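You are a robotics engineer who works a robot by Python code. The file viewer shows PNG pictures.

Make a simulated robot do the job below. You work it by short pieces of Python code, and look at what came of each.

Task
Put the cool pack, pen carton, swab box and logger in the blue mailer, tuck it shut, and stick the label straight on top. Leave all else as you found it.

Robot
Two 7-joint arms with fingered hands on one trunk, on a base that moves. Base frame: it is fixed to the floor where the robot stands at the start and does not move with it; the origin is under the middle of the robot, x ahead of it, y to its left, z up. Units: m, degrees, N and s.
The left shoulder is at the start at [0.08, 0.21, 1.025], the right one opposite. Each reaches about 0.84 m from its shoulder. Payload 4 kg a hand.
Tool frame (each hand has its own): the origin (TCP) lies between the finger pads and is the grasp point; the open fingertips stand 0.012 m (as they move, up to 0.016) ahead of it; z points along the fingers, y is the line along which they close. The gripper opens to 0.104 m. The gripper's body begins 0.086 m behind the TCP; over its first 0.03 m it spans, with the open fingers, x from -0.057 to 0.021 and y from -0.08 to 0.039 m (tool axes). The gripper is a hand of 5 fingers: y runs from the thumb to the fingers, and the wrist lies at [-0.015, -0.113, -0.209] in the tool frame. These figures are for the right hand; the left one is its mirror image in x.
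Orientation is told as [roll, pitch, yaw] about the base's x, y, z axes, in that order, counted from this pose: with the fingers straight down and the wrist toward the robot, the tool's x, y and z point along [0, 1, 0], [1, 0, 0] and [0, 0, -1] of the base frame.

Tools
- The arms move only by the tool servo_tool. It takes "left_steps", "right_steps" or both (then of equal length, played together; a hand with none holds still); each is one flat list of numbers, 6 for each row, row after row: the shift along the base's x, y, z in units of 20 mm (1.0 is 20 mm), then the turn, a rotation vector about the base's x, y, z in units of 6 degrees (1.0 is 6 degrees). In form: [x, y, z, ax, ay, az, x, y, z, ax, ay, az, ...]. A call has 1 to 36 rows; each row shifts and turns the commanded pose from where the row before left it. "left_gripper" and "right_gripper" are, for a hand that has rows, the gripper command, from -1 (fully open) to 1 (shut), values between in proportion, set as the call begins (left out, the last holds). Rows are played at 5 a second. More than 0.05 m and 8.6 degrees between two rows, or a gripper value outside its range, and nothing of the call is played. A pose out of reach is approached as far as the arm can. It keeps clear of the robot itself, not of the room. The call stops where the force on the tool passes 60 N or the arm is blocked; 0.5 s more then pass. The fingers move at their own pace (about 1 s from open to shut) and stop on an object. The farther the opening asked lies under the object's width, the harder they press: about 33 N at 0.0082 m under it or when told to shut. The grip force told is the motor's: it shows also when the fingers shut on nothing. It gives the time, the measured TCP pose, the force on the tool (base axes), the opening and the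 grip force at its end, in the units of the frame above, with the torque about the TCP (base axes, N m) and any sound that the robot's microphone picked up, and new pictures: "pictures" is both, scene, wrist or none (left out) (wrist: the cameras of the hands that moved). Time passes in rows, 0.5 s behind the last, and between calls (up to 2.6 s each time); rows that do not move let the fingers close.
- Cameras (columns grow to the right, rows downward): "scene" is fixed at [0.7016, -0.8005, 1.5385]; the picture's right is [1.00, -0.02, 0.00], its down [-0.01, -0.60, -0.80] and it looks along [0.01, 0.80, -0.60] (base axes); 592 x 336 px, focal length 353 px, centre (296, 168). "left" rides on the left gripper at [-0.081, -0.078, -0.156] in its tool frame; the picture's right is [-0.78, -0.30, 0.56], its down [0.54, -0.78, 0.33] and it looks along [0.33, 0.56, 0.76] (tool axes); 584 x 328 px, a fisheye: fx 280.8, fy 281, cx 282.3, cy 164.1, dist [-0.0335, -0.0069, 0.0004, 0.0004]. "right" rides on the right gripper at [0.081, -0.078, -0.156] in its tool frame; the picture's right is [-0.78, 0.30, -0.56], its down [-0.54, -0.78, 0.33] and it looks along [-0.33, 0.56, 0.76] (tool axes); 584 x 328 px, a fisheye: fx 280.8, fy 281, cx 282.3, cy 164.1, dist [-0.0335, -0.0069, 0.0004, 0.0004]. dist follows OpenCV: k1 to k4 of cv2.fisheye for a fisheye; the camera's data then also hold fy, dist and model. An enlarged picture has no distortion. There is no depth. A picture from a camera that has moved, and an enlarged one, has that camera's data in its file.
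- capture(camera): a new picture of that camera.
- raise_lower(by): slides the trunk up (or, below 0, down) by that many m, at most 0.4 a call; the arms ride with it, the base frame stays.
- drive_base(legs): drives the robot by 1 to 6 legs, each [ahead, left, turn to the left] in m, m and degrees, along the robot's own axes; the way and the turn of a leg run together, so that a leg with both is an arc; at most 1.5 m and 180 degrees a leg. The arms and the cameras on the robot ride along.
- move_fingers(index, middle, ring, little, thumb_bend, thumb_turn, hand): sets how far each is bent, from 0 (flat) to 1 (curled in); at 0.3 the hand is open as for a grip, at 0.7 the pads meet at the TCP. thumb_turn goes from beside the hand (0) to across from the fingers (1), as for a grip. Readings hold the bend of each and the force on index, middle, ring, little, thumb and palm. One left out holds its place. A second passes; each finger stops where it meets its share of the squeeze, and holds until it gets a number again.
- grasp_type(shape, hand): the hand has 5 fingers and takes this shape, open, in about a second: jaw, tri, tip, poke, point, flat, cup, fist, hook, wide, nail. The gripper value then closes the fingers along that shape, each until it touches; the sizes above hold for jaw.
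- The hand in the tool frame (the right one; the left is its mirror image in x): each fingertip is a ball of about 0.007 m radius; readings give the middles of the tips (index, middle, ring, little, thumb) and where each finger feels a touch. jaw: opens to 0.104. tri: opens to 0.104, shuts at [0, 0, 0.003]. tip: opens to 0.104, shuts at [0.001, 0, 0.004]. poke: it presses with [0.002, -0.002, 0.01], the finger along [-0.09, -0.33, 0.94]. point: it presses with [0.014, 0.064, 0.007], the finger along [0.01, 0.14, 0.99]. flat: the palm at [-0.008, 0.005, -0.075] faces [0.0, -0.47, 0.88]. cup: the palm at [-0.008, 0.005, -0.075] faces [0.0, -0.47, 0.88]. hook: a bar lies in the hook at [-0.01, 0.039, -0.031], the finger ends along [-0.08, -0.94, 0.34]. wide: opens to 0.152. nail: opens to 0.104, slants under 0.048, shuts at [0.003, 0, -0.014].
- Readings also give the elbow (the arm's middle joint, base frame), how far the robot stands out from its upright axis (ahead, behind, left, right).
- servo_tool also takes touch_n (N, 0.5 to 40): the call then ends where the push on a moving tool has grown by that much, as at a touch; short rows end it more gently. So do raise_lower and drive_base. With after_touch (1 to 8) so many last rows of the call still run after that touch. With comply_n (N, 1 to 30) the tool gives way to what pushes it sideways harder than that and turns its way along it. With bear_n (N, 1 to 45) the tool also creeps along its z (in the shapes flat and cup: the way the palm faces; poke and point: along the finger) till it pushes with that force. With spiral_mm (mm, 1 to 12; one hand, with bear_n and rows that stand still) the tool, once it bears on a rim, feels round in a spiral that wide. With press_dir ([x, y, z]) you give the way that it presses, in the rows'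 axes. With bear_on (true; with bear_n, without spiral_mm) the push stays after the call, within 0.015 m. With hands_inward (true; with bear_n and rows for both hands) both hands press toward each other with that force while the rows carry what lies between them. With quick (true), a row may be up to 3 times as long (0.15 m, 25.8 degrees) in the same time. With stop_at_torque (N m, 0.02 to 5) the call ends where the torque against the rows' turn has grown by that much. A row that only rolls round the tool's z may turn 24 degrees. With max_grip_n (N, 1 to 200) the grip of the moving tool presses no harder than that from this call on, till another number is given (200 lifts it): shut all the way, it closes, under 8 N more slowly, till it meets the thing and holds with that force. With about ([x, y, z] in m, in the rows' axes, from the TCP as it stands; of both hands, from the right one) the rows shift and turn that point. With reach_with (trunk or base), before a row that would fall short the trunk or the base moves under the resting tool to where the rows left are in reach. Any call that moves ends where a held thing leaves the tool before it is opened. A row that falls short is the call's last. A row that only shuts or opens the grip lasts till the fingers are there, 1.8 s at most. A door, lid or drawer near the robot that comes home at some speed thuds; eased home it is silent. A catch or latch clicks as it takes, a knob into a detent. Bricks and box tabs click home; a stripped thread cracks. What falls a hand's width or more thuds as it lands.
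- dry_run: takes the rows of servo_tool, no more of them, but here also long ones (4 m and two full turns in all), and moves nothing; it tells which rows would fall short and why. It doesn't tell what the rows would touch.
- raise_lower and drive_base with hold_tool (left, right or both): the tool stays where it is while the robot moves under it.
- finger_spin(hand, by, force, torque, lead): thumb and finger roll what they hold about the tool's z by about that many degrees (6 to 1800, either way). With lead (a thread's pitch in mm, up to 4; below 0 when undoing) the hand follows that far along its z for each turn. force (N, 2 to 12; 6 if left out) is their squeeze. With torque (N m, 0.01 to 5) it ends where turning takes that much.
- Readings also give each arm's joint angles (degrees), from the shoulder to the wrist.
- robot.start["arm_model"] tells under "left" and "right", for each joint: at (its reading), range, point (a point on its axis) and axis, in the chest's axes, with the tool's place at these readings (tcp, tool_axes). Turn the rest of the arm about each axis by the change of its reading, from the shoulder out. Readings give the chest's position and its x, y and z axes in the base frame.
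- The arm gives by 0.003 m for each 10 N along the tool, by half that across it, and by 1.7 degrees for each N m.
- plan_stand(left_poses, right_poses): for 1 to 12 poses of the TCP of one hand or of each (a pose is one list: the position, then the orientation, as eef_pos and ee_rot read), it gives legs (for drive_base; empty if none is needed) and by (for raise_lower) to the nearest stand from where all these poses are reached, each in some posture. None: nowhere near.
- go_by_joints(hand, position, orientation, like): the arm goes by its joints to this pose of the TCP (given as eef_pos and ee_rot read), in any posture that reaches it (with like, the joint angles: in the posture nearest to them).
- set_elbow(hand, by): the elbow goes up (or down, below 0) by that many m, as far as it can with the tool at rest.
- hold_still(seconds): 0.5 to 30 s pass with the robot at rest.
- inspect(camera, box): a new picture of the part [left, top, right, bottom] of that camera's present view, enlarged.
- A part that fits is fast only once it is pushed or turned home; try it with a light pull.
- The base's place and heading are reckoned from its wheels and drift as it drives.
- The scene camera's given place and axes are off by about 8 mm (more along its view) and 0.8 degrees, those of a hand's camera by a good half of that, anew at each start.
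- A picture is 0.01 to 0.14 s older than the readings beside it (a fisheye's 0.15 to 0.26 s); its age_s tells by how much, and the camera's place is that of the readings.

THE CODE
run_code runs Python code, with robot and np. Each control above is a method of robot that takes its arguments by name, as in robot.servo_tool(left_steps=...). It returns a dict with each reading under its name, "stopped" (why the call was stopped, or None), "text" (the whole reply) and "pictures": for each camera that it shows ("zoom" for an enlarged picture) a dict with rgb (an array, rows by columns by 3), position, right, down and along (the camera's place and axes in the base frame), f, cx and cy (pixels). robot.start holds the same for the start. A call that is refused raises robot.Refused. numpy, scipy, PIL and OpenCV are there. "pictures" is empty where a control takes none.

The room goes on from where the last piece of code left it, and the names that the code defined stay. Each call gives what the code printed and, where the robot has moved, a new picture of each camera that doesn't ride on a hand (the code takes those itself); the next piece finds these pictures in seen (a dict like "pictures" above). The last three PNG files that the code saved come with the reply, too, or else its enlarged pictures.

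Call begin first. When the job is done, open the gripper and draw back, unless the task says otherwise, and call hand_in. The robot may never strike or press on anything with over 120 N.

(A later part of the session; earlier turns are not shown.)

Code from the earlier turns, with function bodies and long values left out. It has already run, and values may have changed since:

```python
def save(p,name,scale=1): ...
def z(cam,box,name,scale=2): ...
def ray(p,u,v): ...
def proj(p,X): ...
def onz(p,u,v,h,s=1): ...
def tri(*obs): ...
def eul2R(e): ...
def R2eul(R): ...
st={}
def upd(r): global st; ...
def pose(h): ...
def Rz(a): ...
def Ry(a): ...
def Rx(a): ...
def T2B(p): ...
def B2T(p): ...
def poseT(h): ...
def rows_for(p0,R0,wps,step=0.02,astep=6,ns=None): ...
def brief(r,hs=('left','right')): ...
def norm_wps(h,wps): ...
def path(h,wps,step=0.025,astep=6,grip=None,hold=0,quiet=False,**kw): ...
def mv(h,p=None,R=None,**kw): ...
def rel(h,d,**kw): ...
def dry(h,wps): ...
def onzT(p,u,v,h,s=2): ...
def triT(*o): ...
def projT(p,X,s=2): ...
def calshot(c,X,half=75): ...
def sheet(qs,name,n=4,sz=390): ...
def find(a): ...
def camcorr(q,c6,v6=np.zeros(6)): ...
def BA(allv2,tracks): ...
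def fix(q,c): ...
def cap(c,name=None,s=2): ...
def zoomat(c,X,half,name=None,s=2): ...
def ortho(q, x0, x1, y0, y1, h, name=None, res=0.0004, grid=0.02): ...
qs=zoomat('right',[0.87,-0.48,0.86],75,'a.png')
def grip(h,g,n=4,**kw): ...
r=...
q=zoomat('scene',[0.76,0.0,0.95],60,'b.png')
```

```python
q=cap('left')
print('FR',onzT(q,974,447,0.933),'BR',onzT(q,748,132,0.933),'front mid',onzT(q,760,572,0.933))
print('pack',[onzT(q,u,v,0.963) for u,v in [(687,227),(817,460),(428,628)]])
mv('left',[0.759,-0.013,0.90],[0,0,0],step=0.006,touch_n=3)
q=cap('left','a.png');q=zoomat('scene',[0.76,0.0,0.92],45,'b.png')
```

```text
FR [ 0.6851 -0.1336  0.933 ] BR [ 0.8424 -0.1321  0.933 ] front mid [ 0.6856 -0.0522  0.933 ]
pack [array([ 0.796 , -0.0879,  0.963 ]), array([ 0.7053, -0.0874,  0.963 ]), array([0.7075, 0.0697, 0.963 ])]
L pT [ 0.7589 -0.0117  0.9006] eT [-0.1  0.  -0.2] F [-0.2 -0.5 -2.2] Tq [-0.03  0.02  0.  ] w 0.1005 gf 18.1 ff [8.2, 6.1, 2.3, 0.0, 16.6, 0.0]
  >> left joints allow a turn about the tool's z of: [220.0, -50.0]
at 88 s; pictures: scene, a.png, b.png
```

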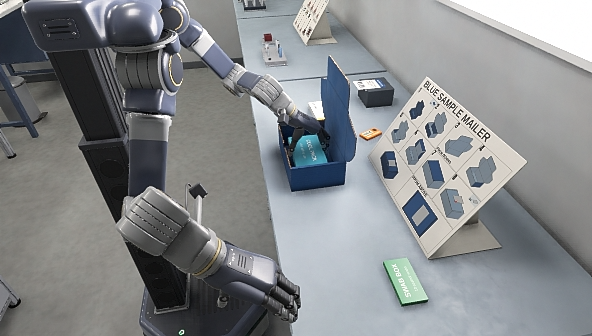

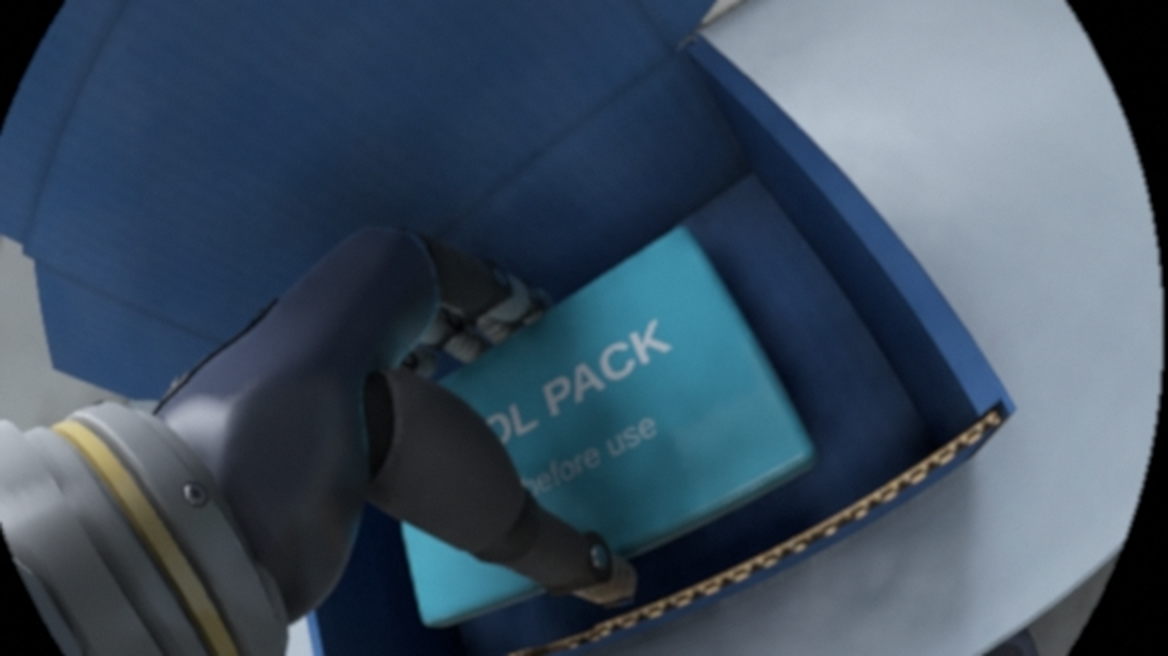

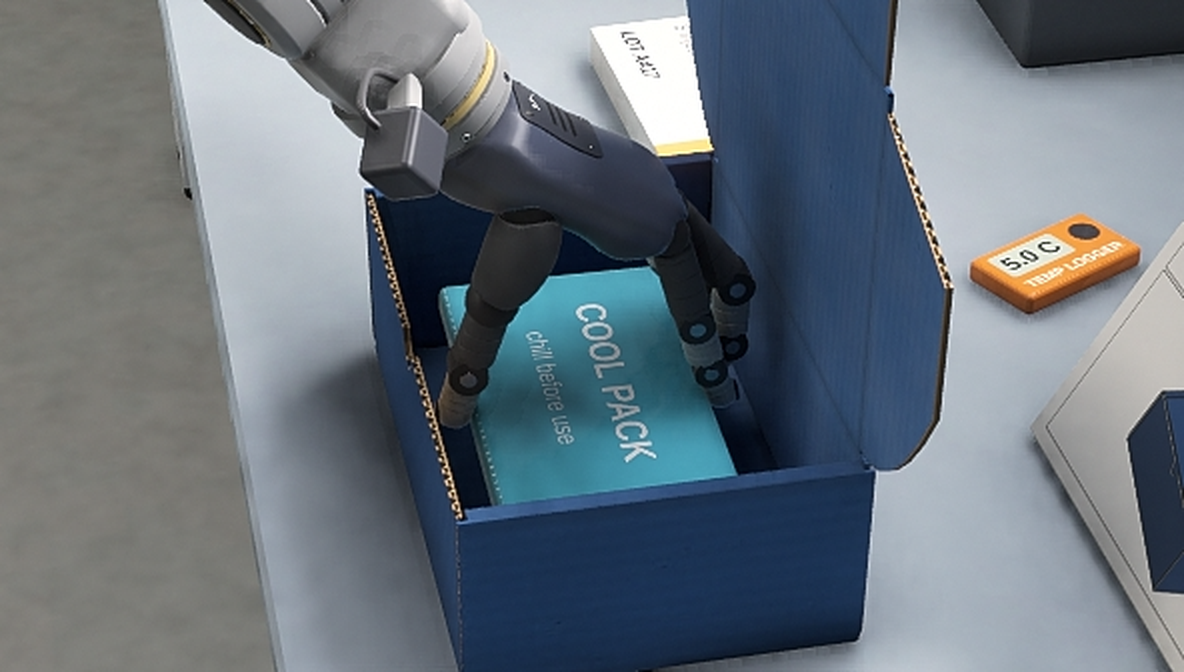

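```python
r=mv('left',[0.761,-0.013,0.858],[0,0,0],step=0.002,touch_n=3)
if poseT('left')[0][2]<0.872:
    r=grip('left',-0.44,n=5); brief(r,['left']); print(st['left_fingertips'])
q=cap('left','a.png');q=zoomat('scene',[0.76,0.0,0.92],45,'b.png')
```

```text
L pT [ 0.7619 -0.0128  0.8666] eT [-0.2 -0.1 -0.2] F [ 0.1 -0.2 -0.5] Tq [-0.06 -0.06 -0.02] w 0.0947 gf 18.0 ff [8.8, 6.1, 2.6, 0.0, 16.4, 0.0]
STOPPED: stopped in row 21 (left hand): the force on the tool changed by as much as was asked; the commanded pose now lies on the row's line, as far along as the tool got
  >> left joints allow a turn about the tool's z of: [220.0, -120.0] | stopped in row 21 (left hand): the force on the tool changed by as much as was asked; the commanded pose now lies on the row's line, as far along as the tool got
L pT [ 0.761  -0.0117  0.8655] eT [-0.1  0.  -0.2] F [0.7 0.1 0.9] Tq [-0.01  0.02  0.01] w 0.1089 gf 0.1 ff [0.0, 0.1, 0.0, 0.0, 0.1, 0.0]
  >> left joints allow a turn about the tool's z of: [220.0, -120.0]
[[-0.007, 0.0615, 0.0008], [0.0113, 0.0626, 0.0036], [0.0278, 0.0613, -0.0011], [0.0421, 0.0604, -0.0206], [0.0, -0.0625, 0.0007]]
at 94 s; pictures: scene, a.png, b.png
```

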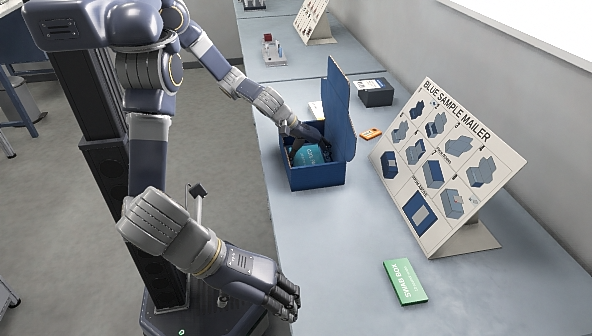

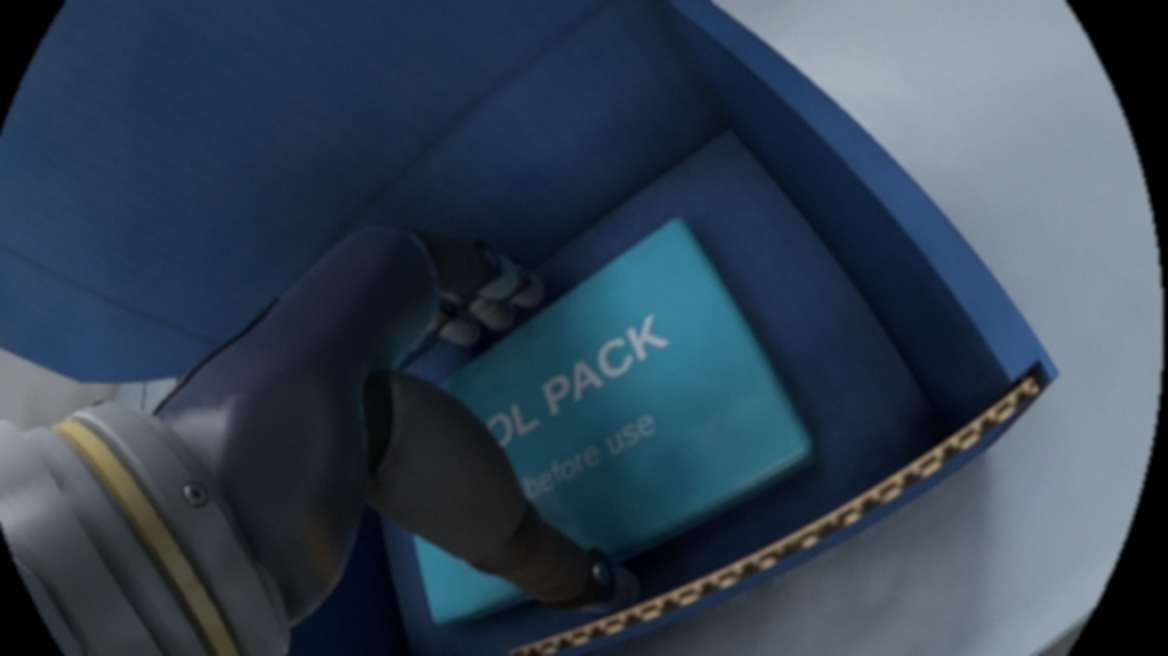

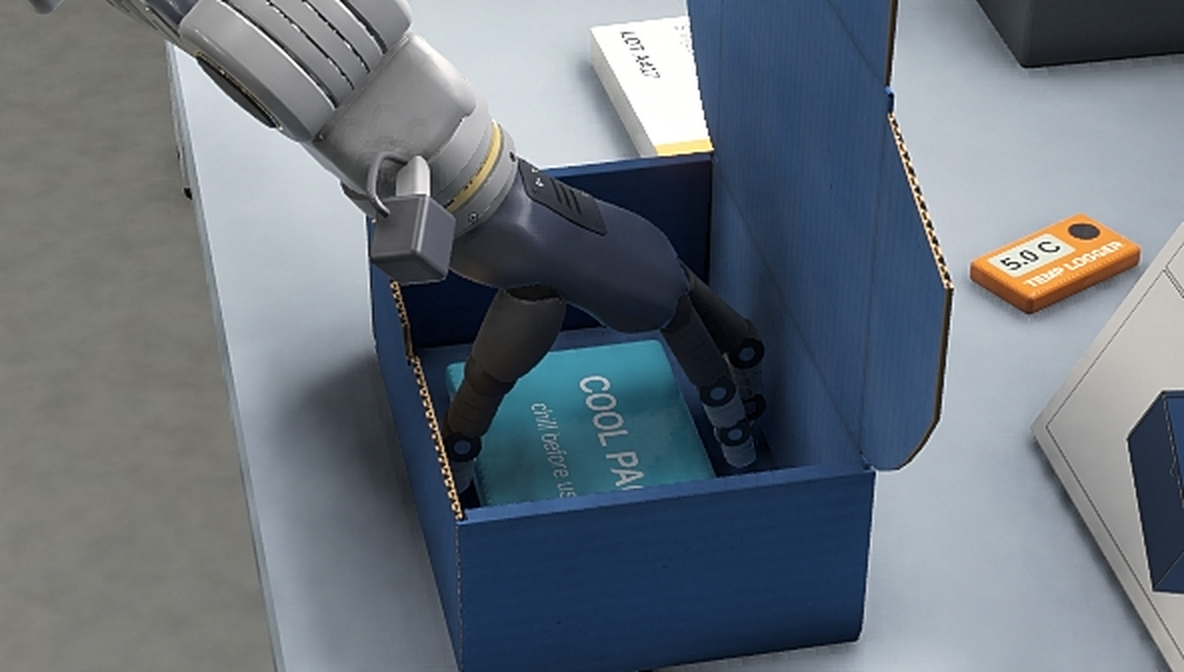

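```python
path('left',[([0.761,-0.012,0.96],[0,0,0])],step=0.012)
path('left',[([0.735,-0.012,0.99],[0,0,0]),([0.735,0.33,0.99],[0,0,0]),([0.888,0.33,0.95],[0,0,2.5])],step=0.03)
mv('left',[0.889,0.286,0.91],[0,0,2.5],grip=-0.6,hold=3,step=0.012)
q=cap('left','a.png');zoomat('scene',[0.86,0.2,0.98],45,'b.png');
```

```text
L pT [ 0.7615 -0.0122  0.9599] eT [-0.2 -0.   0.5] F [-0.4  0.4  0.8] Tq [ 0.03 -0.    0.  ] w 0.1089 gf 0.1 ff [0.1, 0.0, 0.1, 0.0, 0.1, 0.0]
  >> left joints allow a turn about the tool's z of: [230.0, -30.0]
L pT [0.887  0.3327 0.9517] eT [-0.2  0.   2.3] F [ 0.3 -0.7  0.1] Tq [ 0.08  0.03 -0.02] w 0.1089 gf 0.0 ff [0.1, 0.0, 0.1, 0.1, 0.0, 0.1]
  >> left joints allow a turn about the tool's z of: [120.0, -150.0]
L pT [0.8901 0.2852 0.9089] eT [0.4 0.  2.3] F [-1.   0.8  0.4] Tq [ 0.02 -0.01  0.01] w 0.1228 gf 0.0 ff [0.0, 0.1, 0.0, 0.1, 0.1, 0.0]
  >> left joints allow a turn about the tool's z of: [120.0, -140.0]
at 103 s; pictures: scene, a.png, b.png
```

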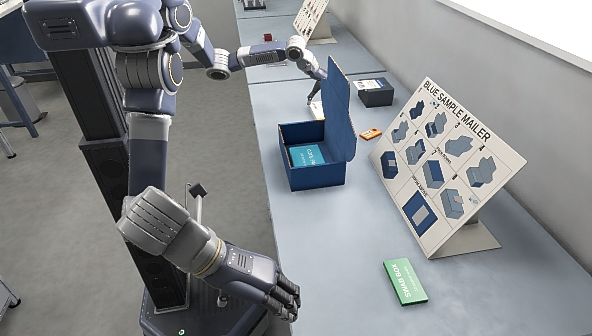

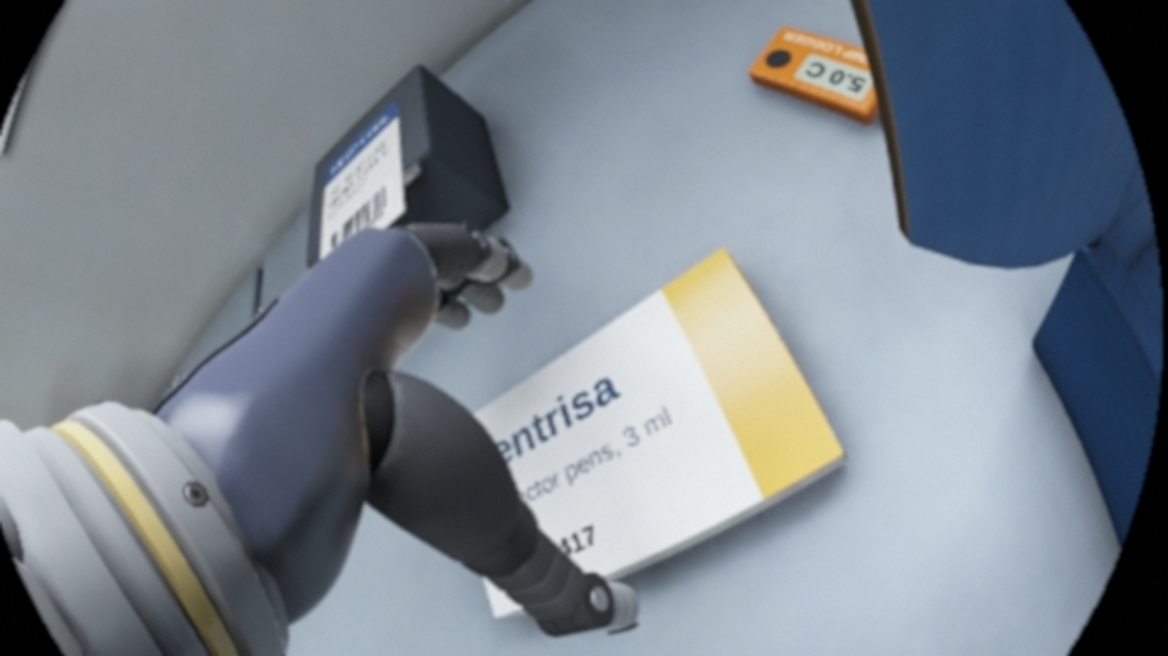

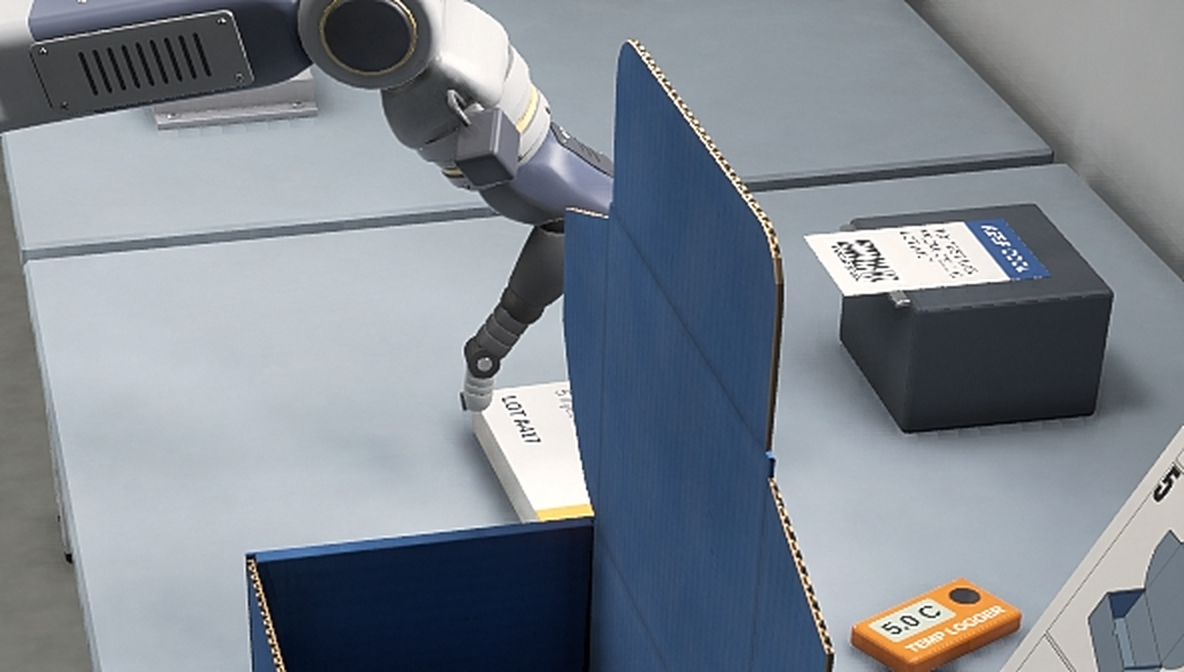

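```python
for h in (0.865,0.87): print([onzT(q,u,v,h) for u,v in [(724,248),(845,453),(495,617)]])
r=mv('left',[0.889,0.284,0.8635],[0,0,2.5],step=0.004,touch_n=3,hold=1)
if not r['stopped']:
    r=grip('left',1,n=6,max_grip_n=15); brief(r,['left']); print(st['left_fingertips'])
    r=rel('left',[0,0,0.025],step=0.006,hold=3)
q=cap('left','a.png');zoomat('scene',[0.86,0.2,0.98],45,'b.png');
```

```text
[array([0.9435, 0.2079, 0.865 ]), array([0.844 , 0.2029, 0.865 ]), array([0.8375, 0.3692, 0.865 ])]
[array([0.9402, 0.2076, 0.87  ]), array([0.8432, 0.2027, 0.87  ]), array([0.8369, 0.3648, 0.87  ])]
L pT [0.8885 0.2834 0.8632] eT [-0.1  0.1  2.7] F [ 0.7 -0.4  0.2] Tq [-0.01  0.01  0.04] w 0.1228 gf 0.1 ff [0.1, 0.0, 0.1, 0.0, 0.0, 0.0]
  >> left joints allow a turn about the tool's z of: [110.0, -130.0]
L pT [0.8882 0.2825 0.8653] eT [-0.1  0.1  2.7] F [-1.7  0.2  2.9] Tq [0.   0.   0.04] w 0.0982 gf 14.9 ff [7.7, 3.3, 1.9, 0.1, 14.3, 0.1]
  >> left joints allow a turn about the tool's z of: [110.0, -130.0]
[[-0.006, 0.0577, 0.0027], [0.011, 0.055, 0.0041], [0.027, 0.0554, -0.0004], [0.0425, 0.0507, -0.0165], [-0.0003, -0.0569, 0.0023]]
L pT [0.888  0.2832 0.8869] eT [-0.1  0.1  2.7] F [-0.2 -0.1 -1.4] Tq [-0.01 -0.02  0.01] w 0.0986 gf 15.0 ff [7.7, 4.6, 2.9, 0.1, 15.0, 0.1]
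  >> left joints allow a turn about the tool's z of: [120.0, -140.0]
at 110 s; pictures: scene, a.png, b.png
```

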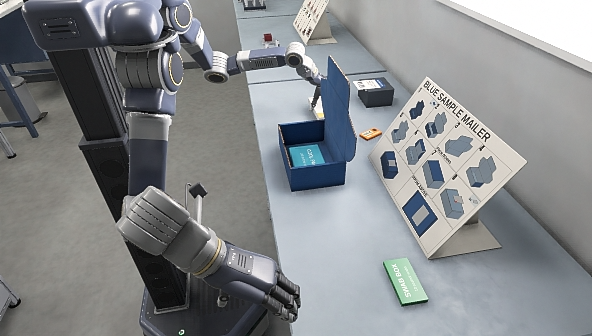

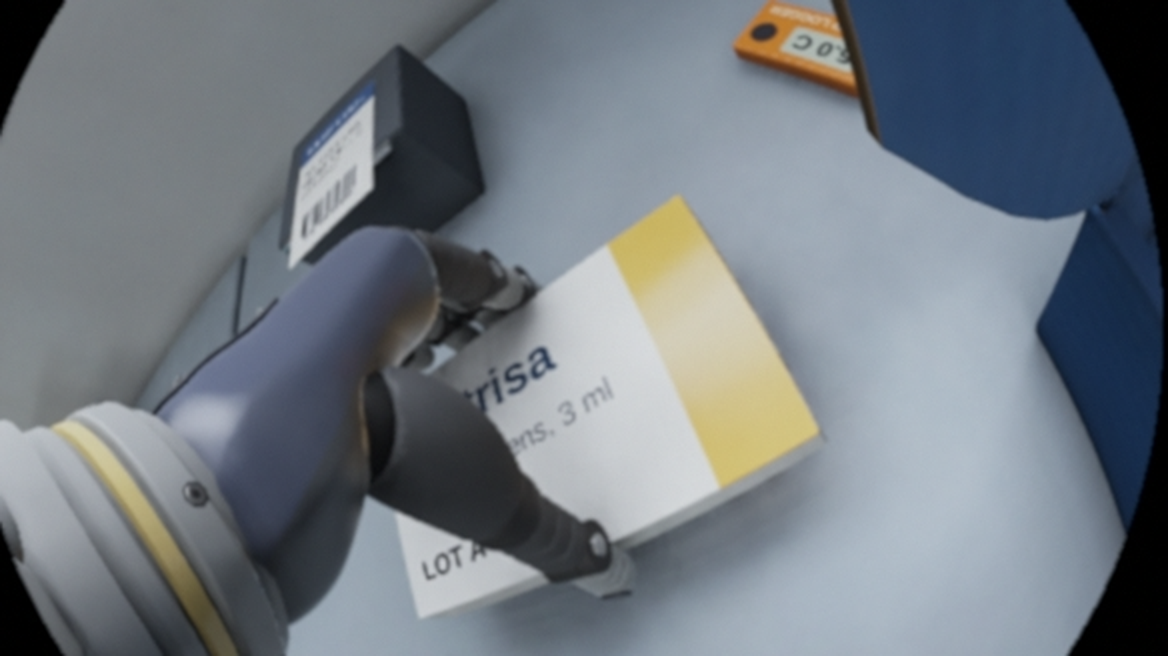

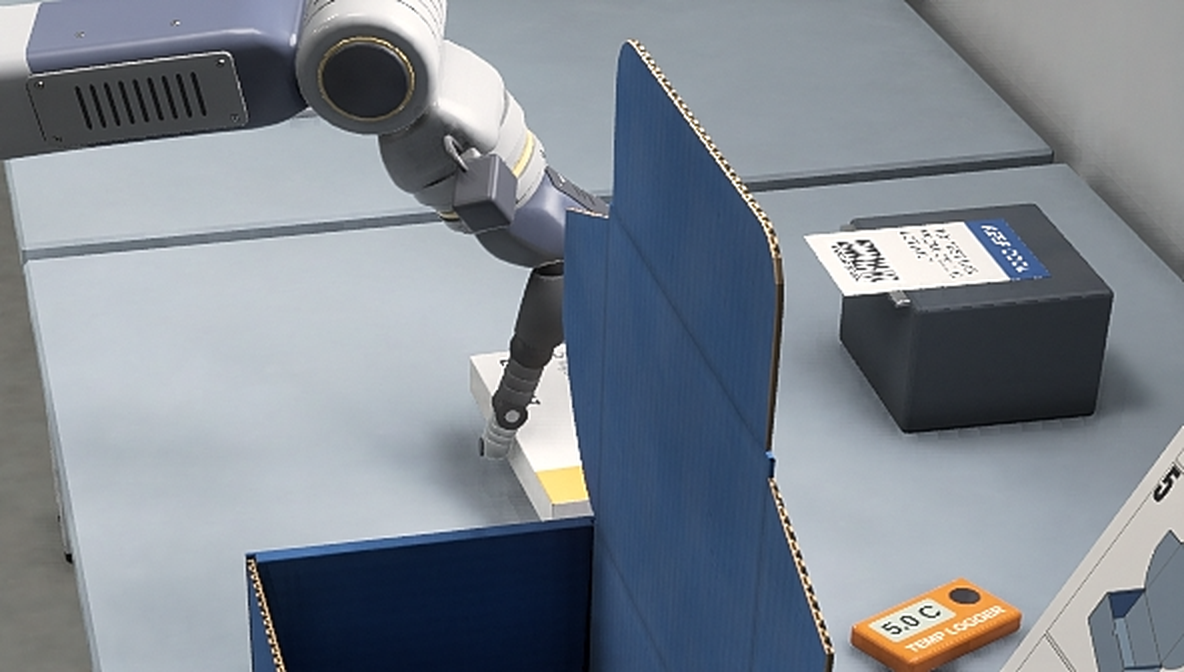

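```python
r=path('left',[([0.87,0.32,0.92],[0,0,2.5]),([0.735,0.32,0.99],[0,0,0]),([0.735,-0.012,0.99],[0,0,0]),([0.759,-0.012,0.965],[0,0,0])],step=0.02,astep=5,hold=2)
q=cap('left','a.png')
r=mv('left',[0.760,-0.012,0.895],[0,0,0],step=0.006,touch_n=3)
if not r['stopped']: r=mv('left',[0.760,-0.012,0.87],[0,0,0],step=0.002,touch_n=2.5)
q=cap('left','b.png');q=zoomat('scene',[0.76,0.0,0.92],45,'c.png')
```

```text
L pT [ 0.7592 -0.0134  0.9676] eT [ 0.   0.  -0.3] F [-0.5  0.3 -2.2] Tq [ 0.01  0.01 -0.03] w 0.0966 gf 15.0 ff [6.7, 4.5, 2.0, 0.1, 12.8, 0.0]
  >> left joints allow a turn about the tool's z of: [230.0, -100.0]
L pT [ 0.7584 -0.0122  0.8943] eT [0.1 0.1 0.1] F [-1.3 -0.2 -1.9] Tq [-0.   -0.03 -0.02] w 0.0979 gf 14.8 ff [8.7, 3.9, 2.0, 0.0, 14.2, 0.0]
  >> left joints allow a turn about the tool's z of: [220.0, -50.0]
L pT [ 0.76   -0.0103  0.8834] eT [0.  0.1 0.1] F [ 0.3 -0.5  0.1] Tq [-0.03  0.    0.02] w 0.0979 gf 14.7 ff [8.8, 3.9, 1.9, 0.1, 13.7, 0.1]
STOPPED: stopped in row 8 (left hand): the force on the tool changed by as much as was asked; the commanded pose now lies on the row's line, as far along as the tool got
  >> left joints allow a turn about the tool's z of: [220.0, -50.0] | stopped in row 8 (left hand): the force on the tool changed by as much as was asked; the commanded pose now lies on the row's line, as far along as the tool got
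at 122 s; pictures: scene, a.png, b.png, c.png
```

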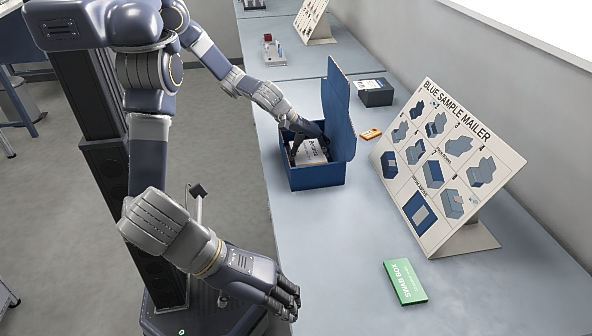

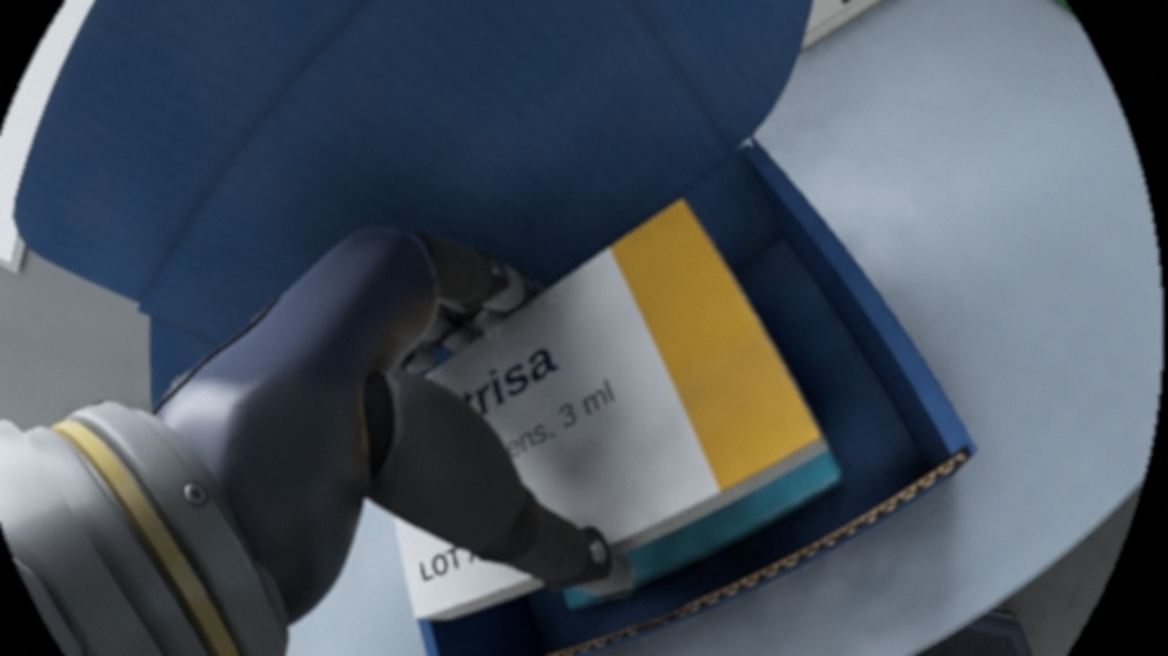

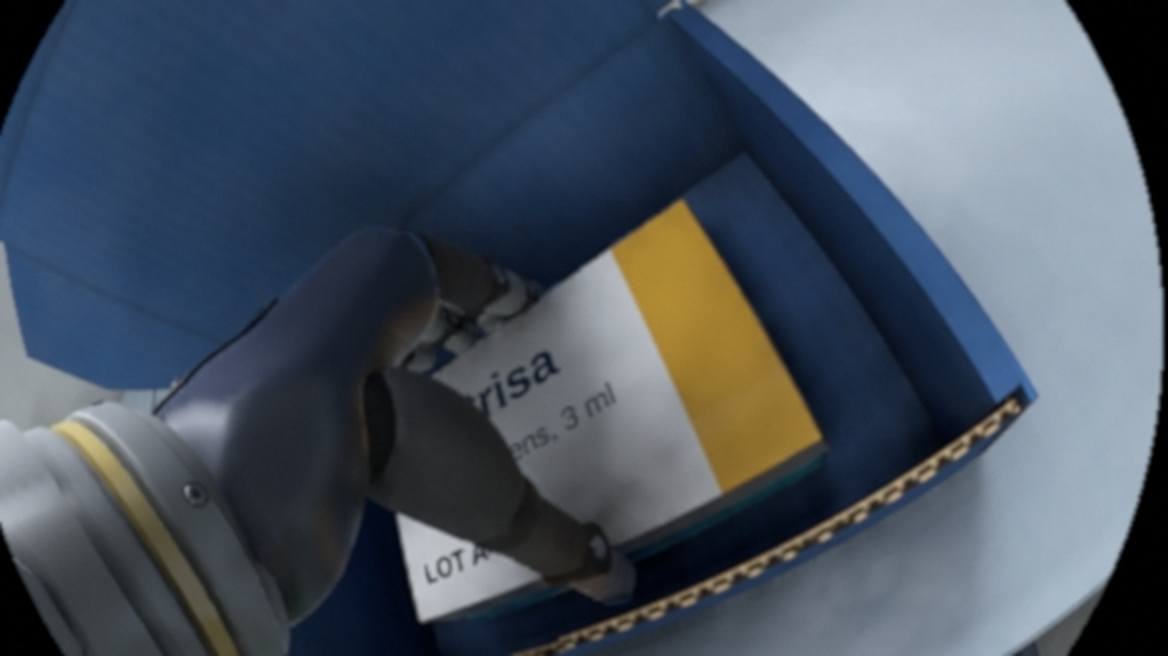

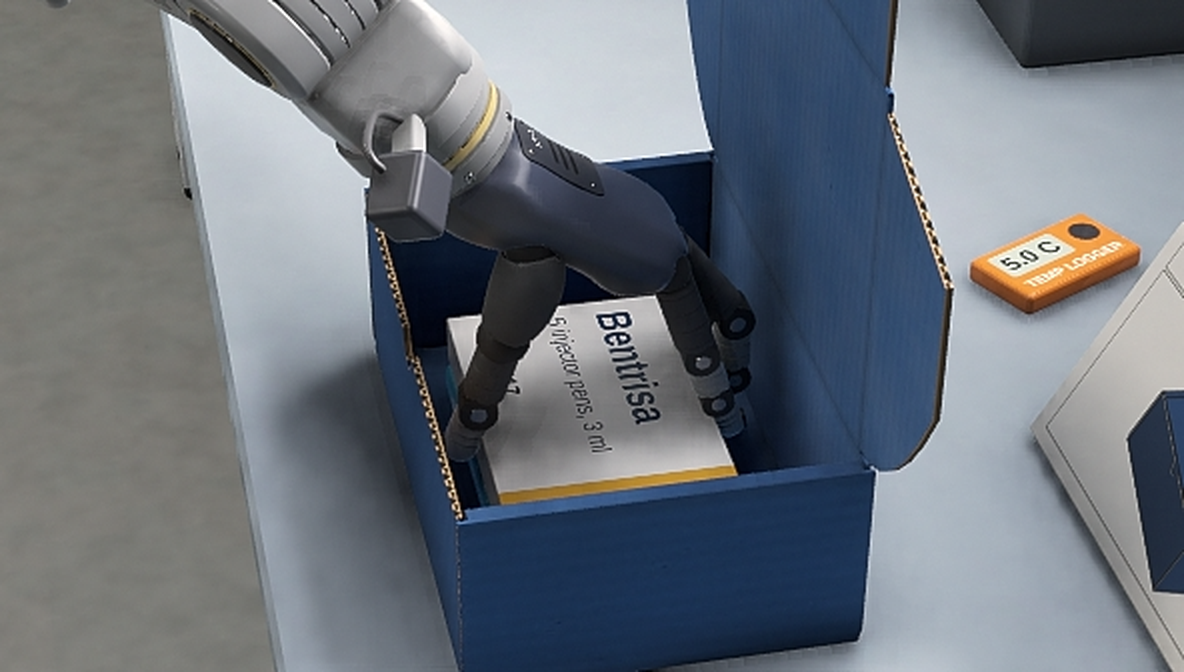

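```python
r=grip('left',-0.44,n=5); brief(r,['left'])
path('left',[([0.760,-0.011,0.96],[0,0,0])],step=0.012)
path('left',[([0.735,-0.012,0.99],[0,0,0]),([0.735,0.38,1.02],[0,0,0])],step=0.03)
path('right',[([0.7,-0.52,1.0],[0,0,0]),([0.875,-0.476,0.92],[0,0,-1])],step=0.03,grip=-0.6,hold=2)
q=cap('right','a.png');zoomat('scene',[0.875,-0.48,0.9],55,'b.png');
```

```text
L pT [ 0.7598 -0.0102  0.8835] eT [0.1 0.1 0.2] F [ 0.4  0.  -0.2] Tq [ 0.01 -0.02 -0.01] w 0.1083 gf 0.0 ff [0.0, 0.0, 0.1, 0.1, 0.0, 0.0]
  >> left joints allow a turn about the tool's z of: [220.0, -50.0]
L pT [ 0.7572 -0.0111  0.96  ] eT [-0.1 -0.5  0.1] F [-0.5  0.7  0.3] Tq [-0.01 -0.01  0.01] w 0.1086 gf 0.1 ff [0.1, 0.0, 0.0, 0.1, 0.1, 0.1]
  >> left joints allow a turn about the tool's z of: [230.0, -30.0]
L pT [0.7383 0.3804 1.0199] eT [ 0.   0.1 -0.4] F [-0.3 -0.5 -0.8] Tq [-0.02  0.01 -0.02] w 0.1086 gf 0.2 ff [0.0, 0.1, 0.1, 0.0, 0.0, 0.1]
  >> left joints allow a turn about the tool's z of: [190.0, -50.0]
R pT [ 0.8747 -0.4772  0.9212] eT [ 0.   0.2 -0.7] F [ 0.7  0.3 -0.1] Tq [ 0.01 -0.    0.01] w 0.0838 gf 0.1 ff [0.1, 0.0, 0.0, 0.0, 0.0, 0.0]
  >> right joints allow a turn about the tool's z of: [130.0, -60.0]
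at 134 s; pictures: scene, a.png, b.png
```

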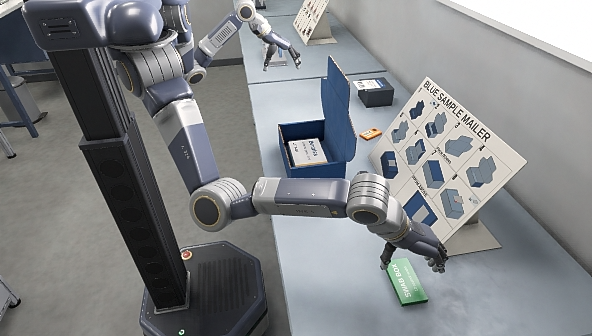

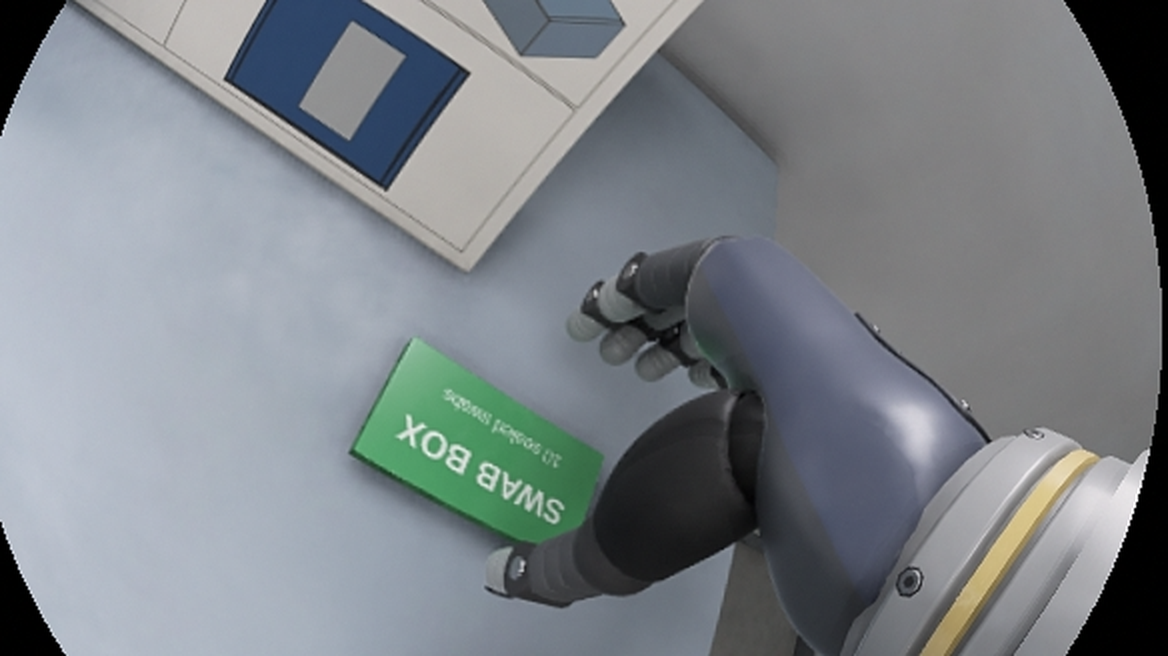

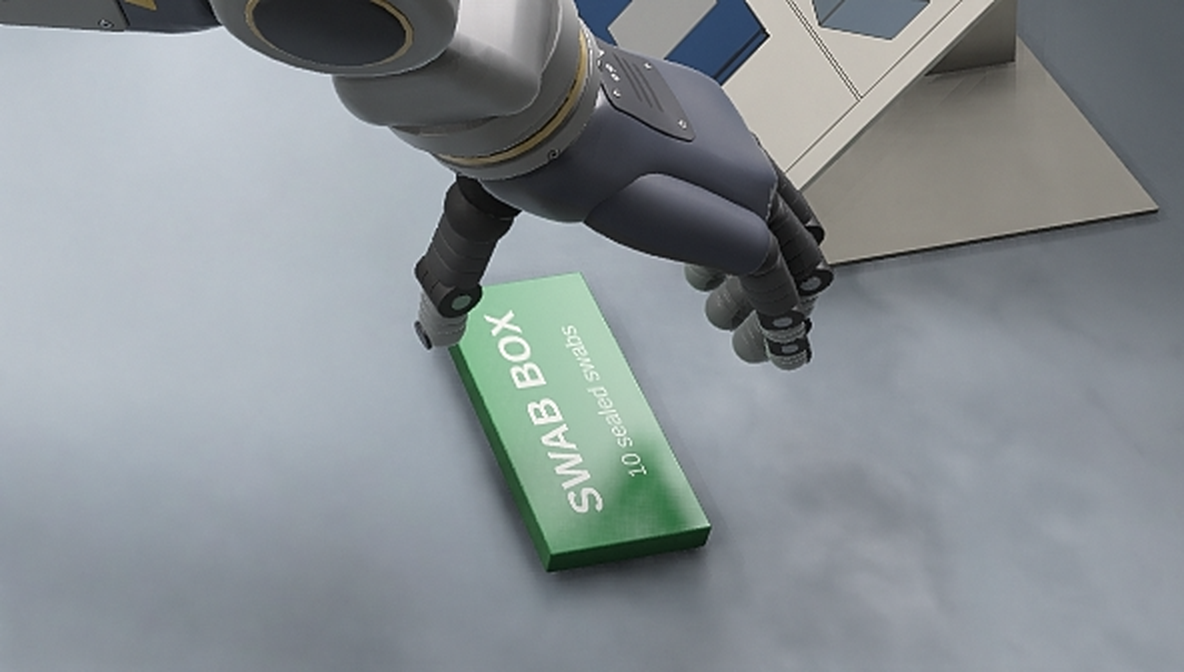

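```python
print(triT((q,414,337,2),(qs,540,304,2)),triT((q,353,450,2),(qs,376,504,2)),triT((q,603,455,2),(qs,951,565,2)))
print(st['right_fingertips'])
r=mv('right',[0.8745,-0.474,0.875],[0,0,-1],step=0.01,hold=1)
r=mv('right',[0.8745,-0.474,0.855],[0,0,-1],step=0.002,touch_n=2.5)
print(st['right_fingertips'])
q=cap('right','a.png');zoomat('scene',[0.875,-0.48,0.9],55,'b.png');
```

```text
(array([ 0.9072, -0.425 ,  0.8563]), array([0.0005, 0.0005])) (array([ 0.8496, -0.4238,  0.8564]), array([0.0006, 0.0006])) (array([ 0.9063, -0.5353,  0.8548]), array([0.0013, 0.0013]))
[[0.0051, 0.0489, 0.0029], [-0.0106, 0.049, 0.0043], [-0.0265, 0.0493, 0.0004], [-0.0419, 0.0503, -0.0148], [0.0004, -0.049, 0.0026]]
R pT [ 0.8751 -0.4743  0.8738] eT [-0.  -0.3 -1.2] F [ 0.4 -0.7  1.2] Tq [-0.06  0.01  0.01] w 0.0838 gf 0.1 ff [0.1, 0.0, 0.0, 0.0, 0.0, 0.1]
  >> right joints allow a turn about the tool's z of: [130.0, -50.0]
R pT [ 0.8735 -0.4733  0.8625] eT [-0.1 -0.5 -1.2] F [0.5 0.6 2.2] Tq [ 0.02 -0.08 -0.01] w 0.0843 gf 0.1 ff [0.0, 1.6, 0.0, 0.0, 0.0, 0.0]
STOPPED: stopped in row 9 (right hand): the force on the tool changed by as much as was asked; the commanded pose now lies on the row's line, as far along as the tool got
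  >> right joints allow a turn about the tool's z of: [130.0, -50.0] | stopped in row 9 (right hand): the force on the tool changed by as much as was asked; the commanded pose now lies on the row's line, as far along as the tool got
[[0.0051, 0.0489, 0.0029], [-0.0106, 0.049, 0.0043], [-0.0265, 0.0493, 0.0004], [-0.0419, 0.0503, -0.0148], [0.0001, -0.0496, 0.0037]]
at 137 s; pictures: scene, a.png, b.png
```

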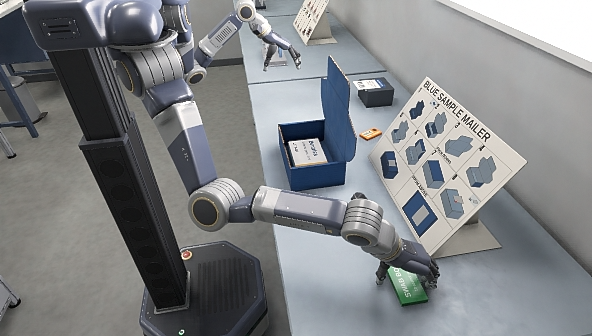

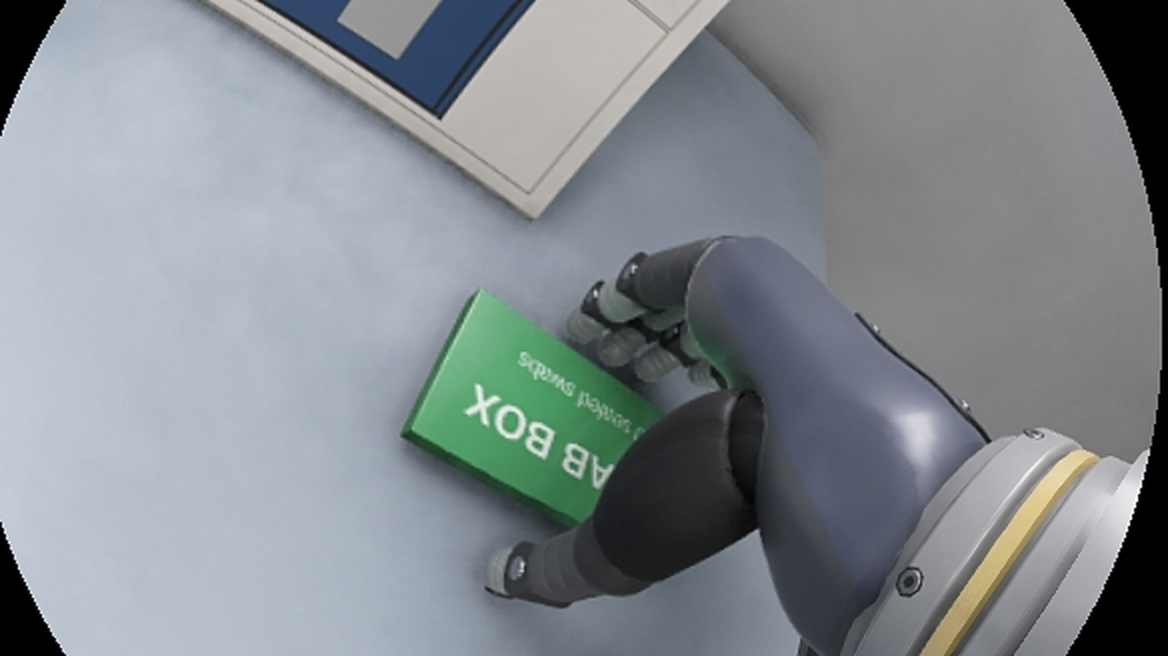

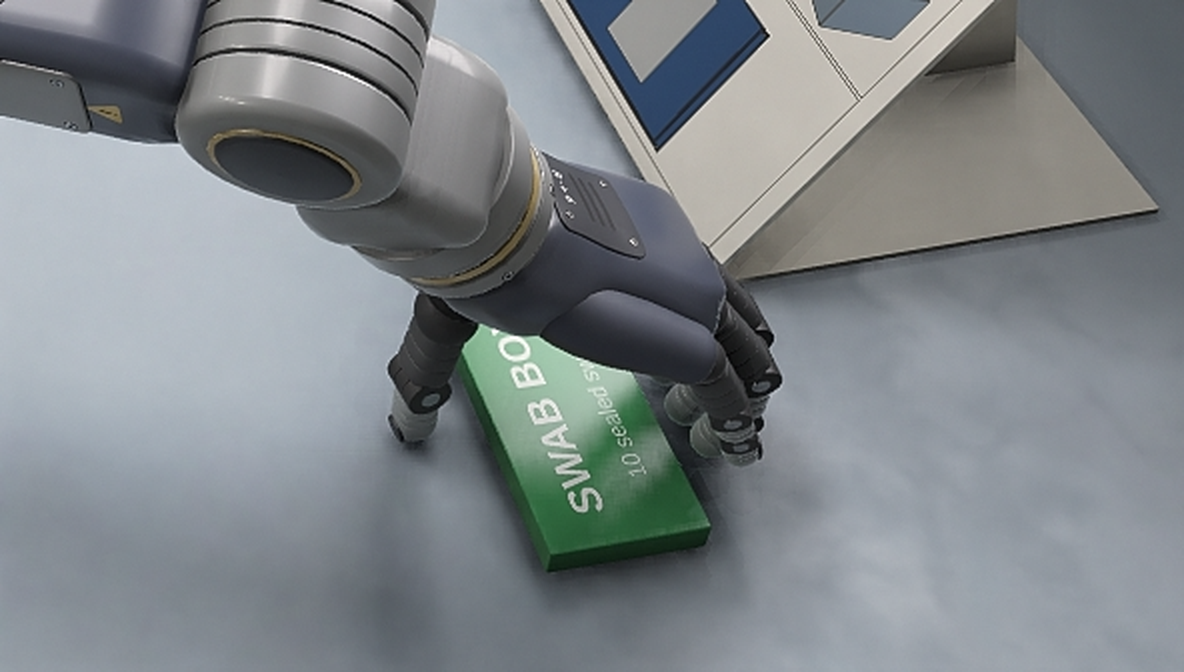

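```python
r=mv('right',[0.876,-0.474,0.8635],[0,0,-1],hold=1)
r=grip('right',1,n=6,max_grip_n=10); brief(r,['right']); print(st['right_fingertips'])
r=rel('right',[0,0,0.03],step=0.006,hold=2)
q=cap('right','a.png')
if 0.05<st['right_grip_width']<0.065:
    path('right',[([0.80,-0.45,0.99],[0,0,0]),([0.74,-0.33,0.99],[0,0,0]),([0.74,-0.005,0.99],[0,0,0]),([0.76,-0.005,0.96],[0,0,0])],step=0.022,hold=2)
q=cap('right','b.png');zoomat('scene',[0.76,0,0.93],55,'c.png');
```

```text
R pT [ 0.8762 -0.4758  0.8614] eT [ 0.   0.3 -0.8] F [-0.2  0.3 -0.1] Tq [-0.02 -0.03  0.01] w 0.0844 gf 0.0 ff [0.0, 0.0, 0.0, 0.0, 0.0, 0.0]
  >> right joints allow a turn about the tool's z of: [120.0, -50.0]
R pT [ 0.8761 -0.4757  0.8611] eT [ 0.   0.3 -0.8] F [ 0.5  0.3 -0.5] Tq [0.01 0.02 0.  ] w 0.0503 gf 10.1 ff [5.4, 3.2, 1.1, 0.0, 9.7, 0.1]
  >> right joints allow a turn about the tool's z of: [120.0, -50.0]
[[0.0063, 0.0306, 0.0043], [-0.0112, 0.0304, 0.0035], [-0.0282, 0.0316, 0.0002], [-0.0429, 0.0273, -0.0125], [-0.0002, -0.037, 0.0035]]
R pT [ 0.8761 -0.4734  0.8928] eT [ 0.   0.3 -0.8] F [ 0.4 -0.3 -0.3] Tq [-0.    0.04  0.01] w 0.0503 gf 10.1 ff [5.5, 3.2, 1.1, 0.0, 9.8, 0.1]
  >> right joints allow a turn about the tool's z of: [130.0, -50.0]
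R pT [ 0.7595 -0.0061  0.9599] eT [ 0.3  0.3 -0.3] F [-0.3 -0.7 -0.9] Tq [ 0.02 -0.01  0.01] w 0.05 gf 10.0 ff [5.5, 3.1, 1.1, 0.0, 9.7, 0.0]
  >> right joints allow a turn about the tool's z of: [30.0, -230.0]
at 150 s; pictures: scene, a.png, b.png, c.png
```

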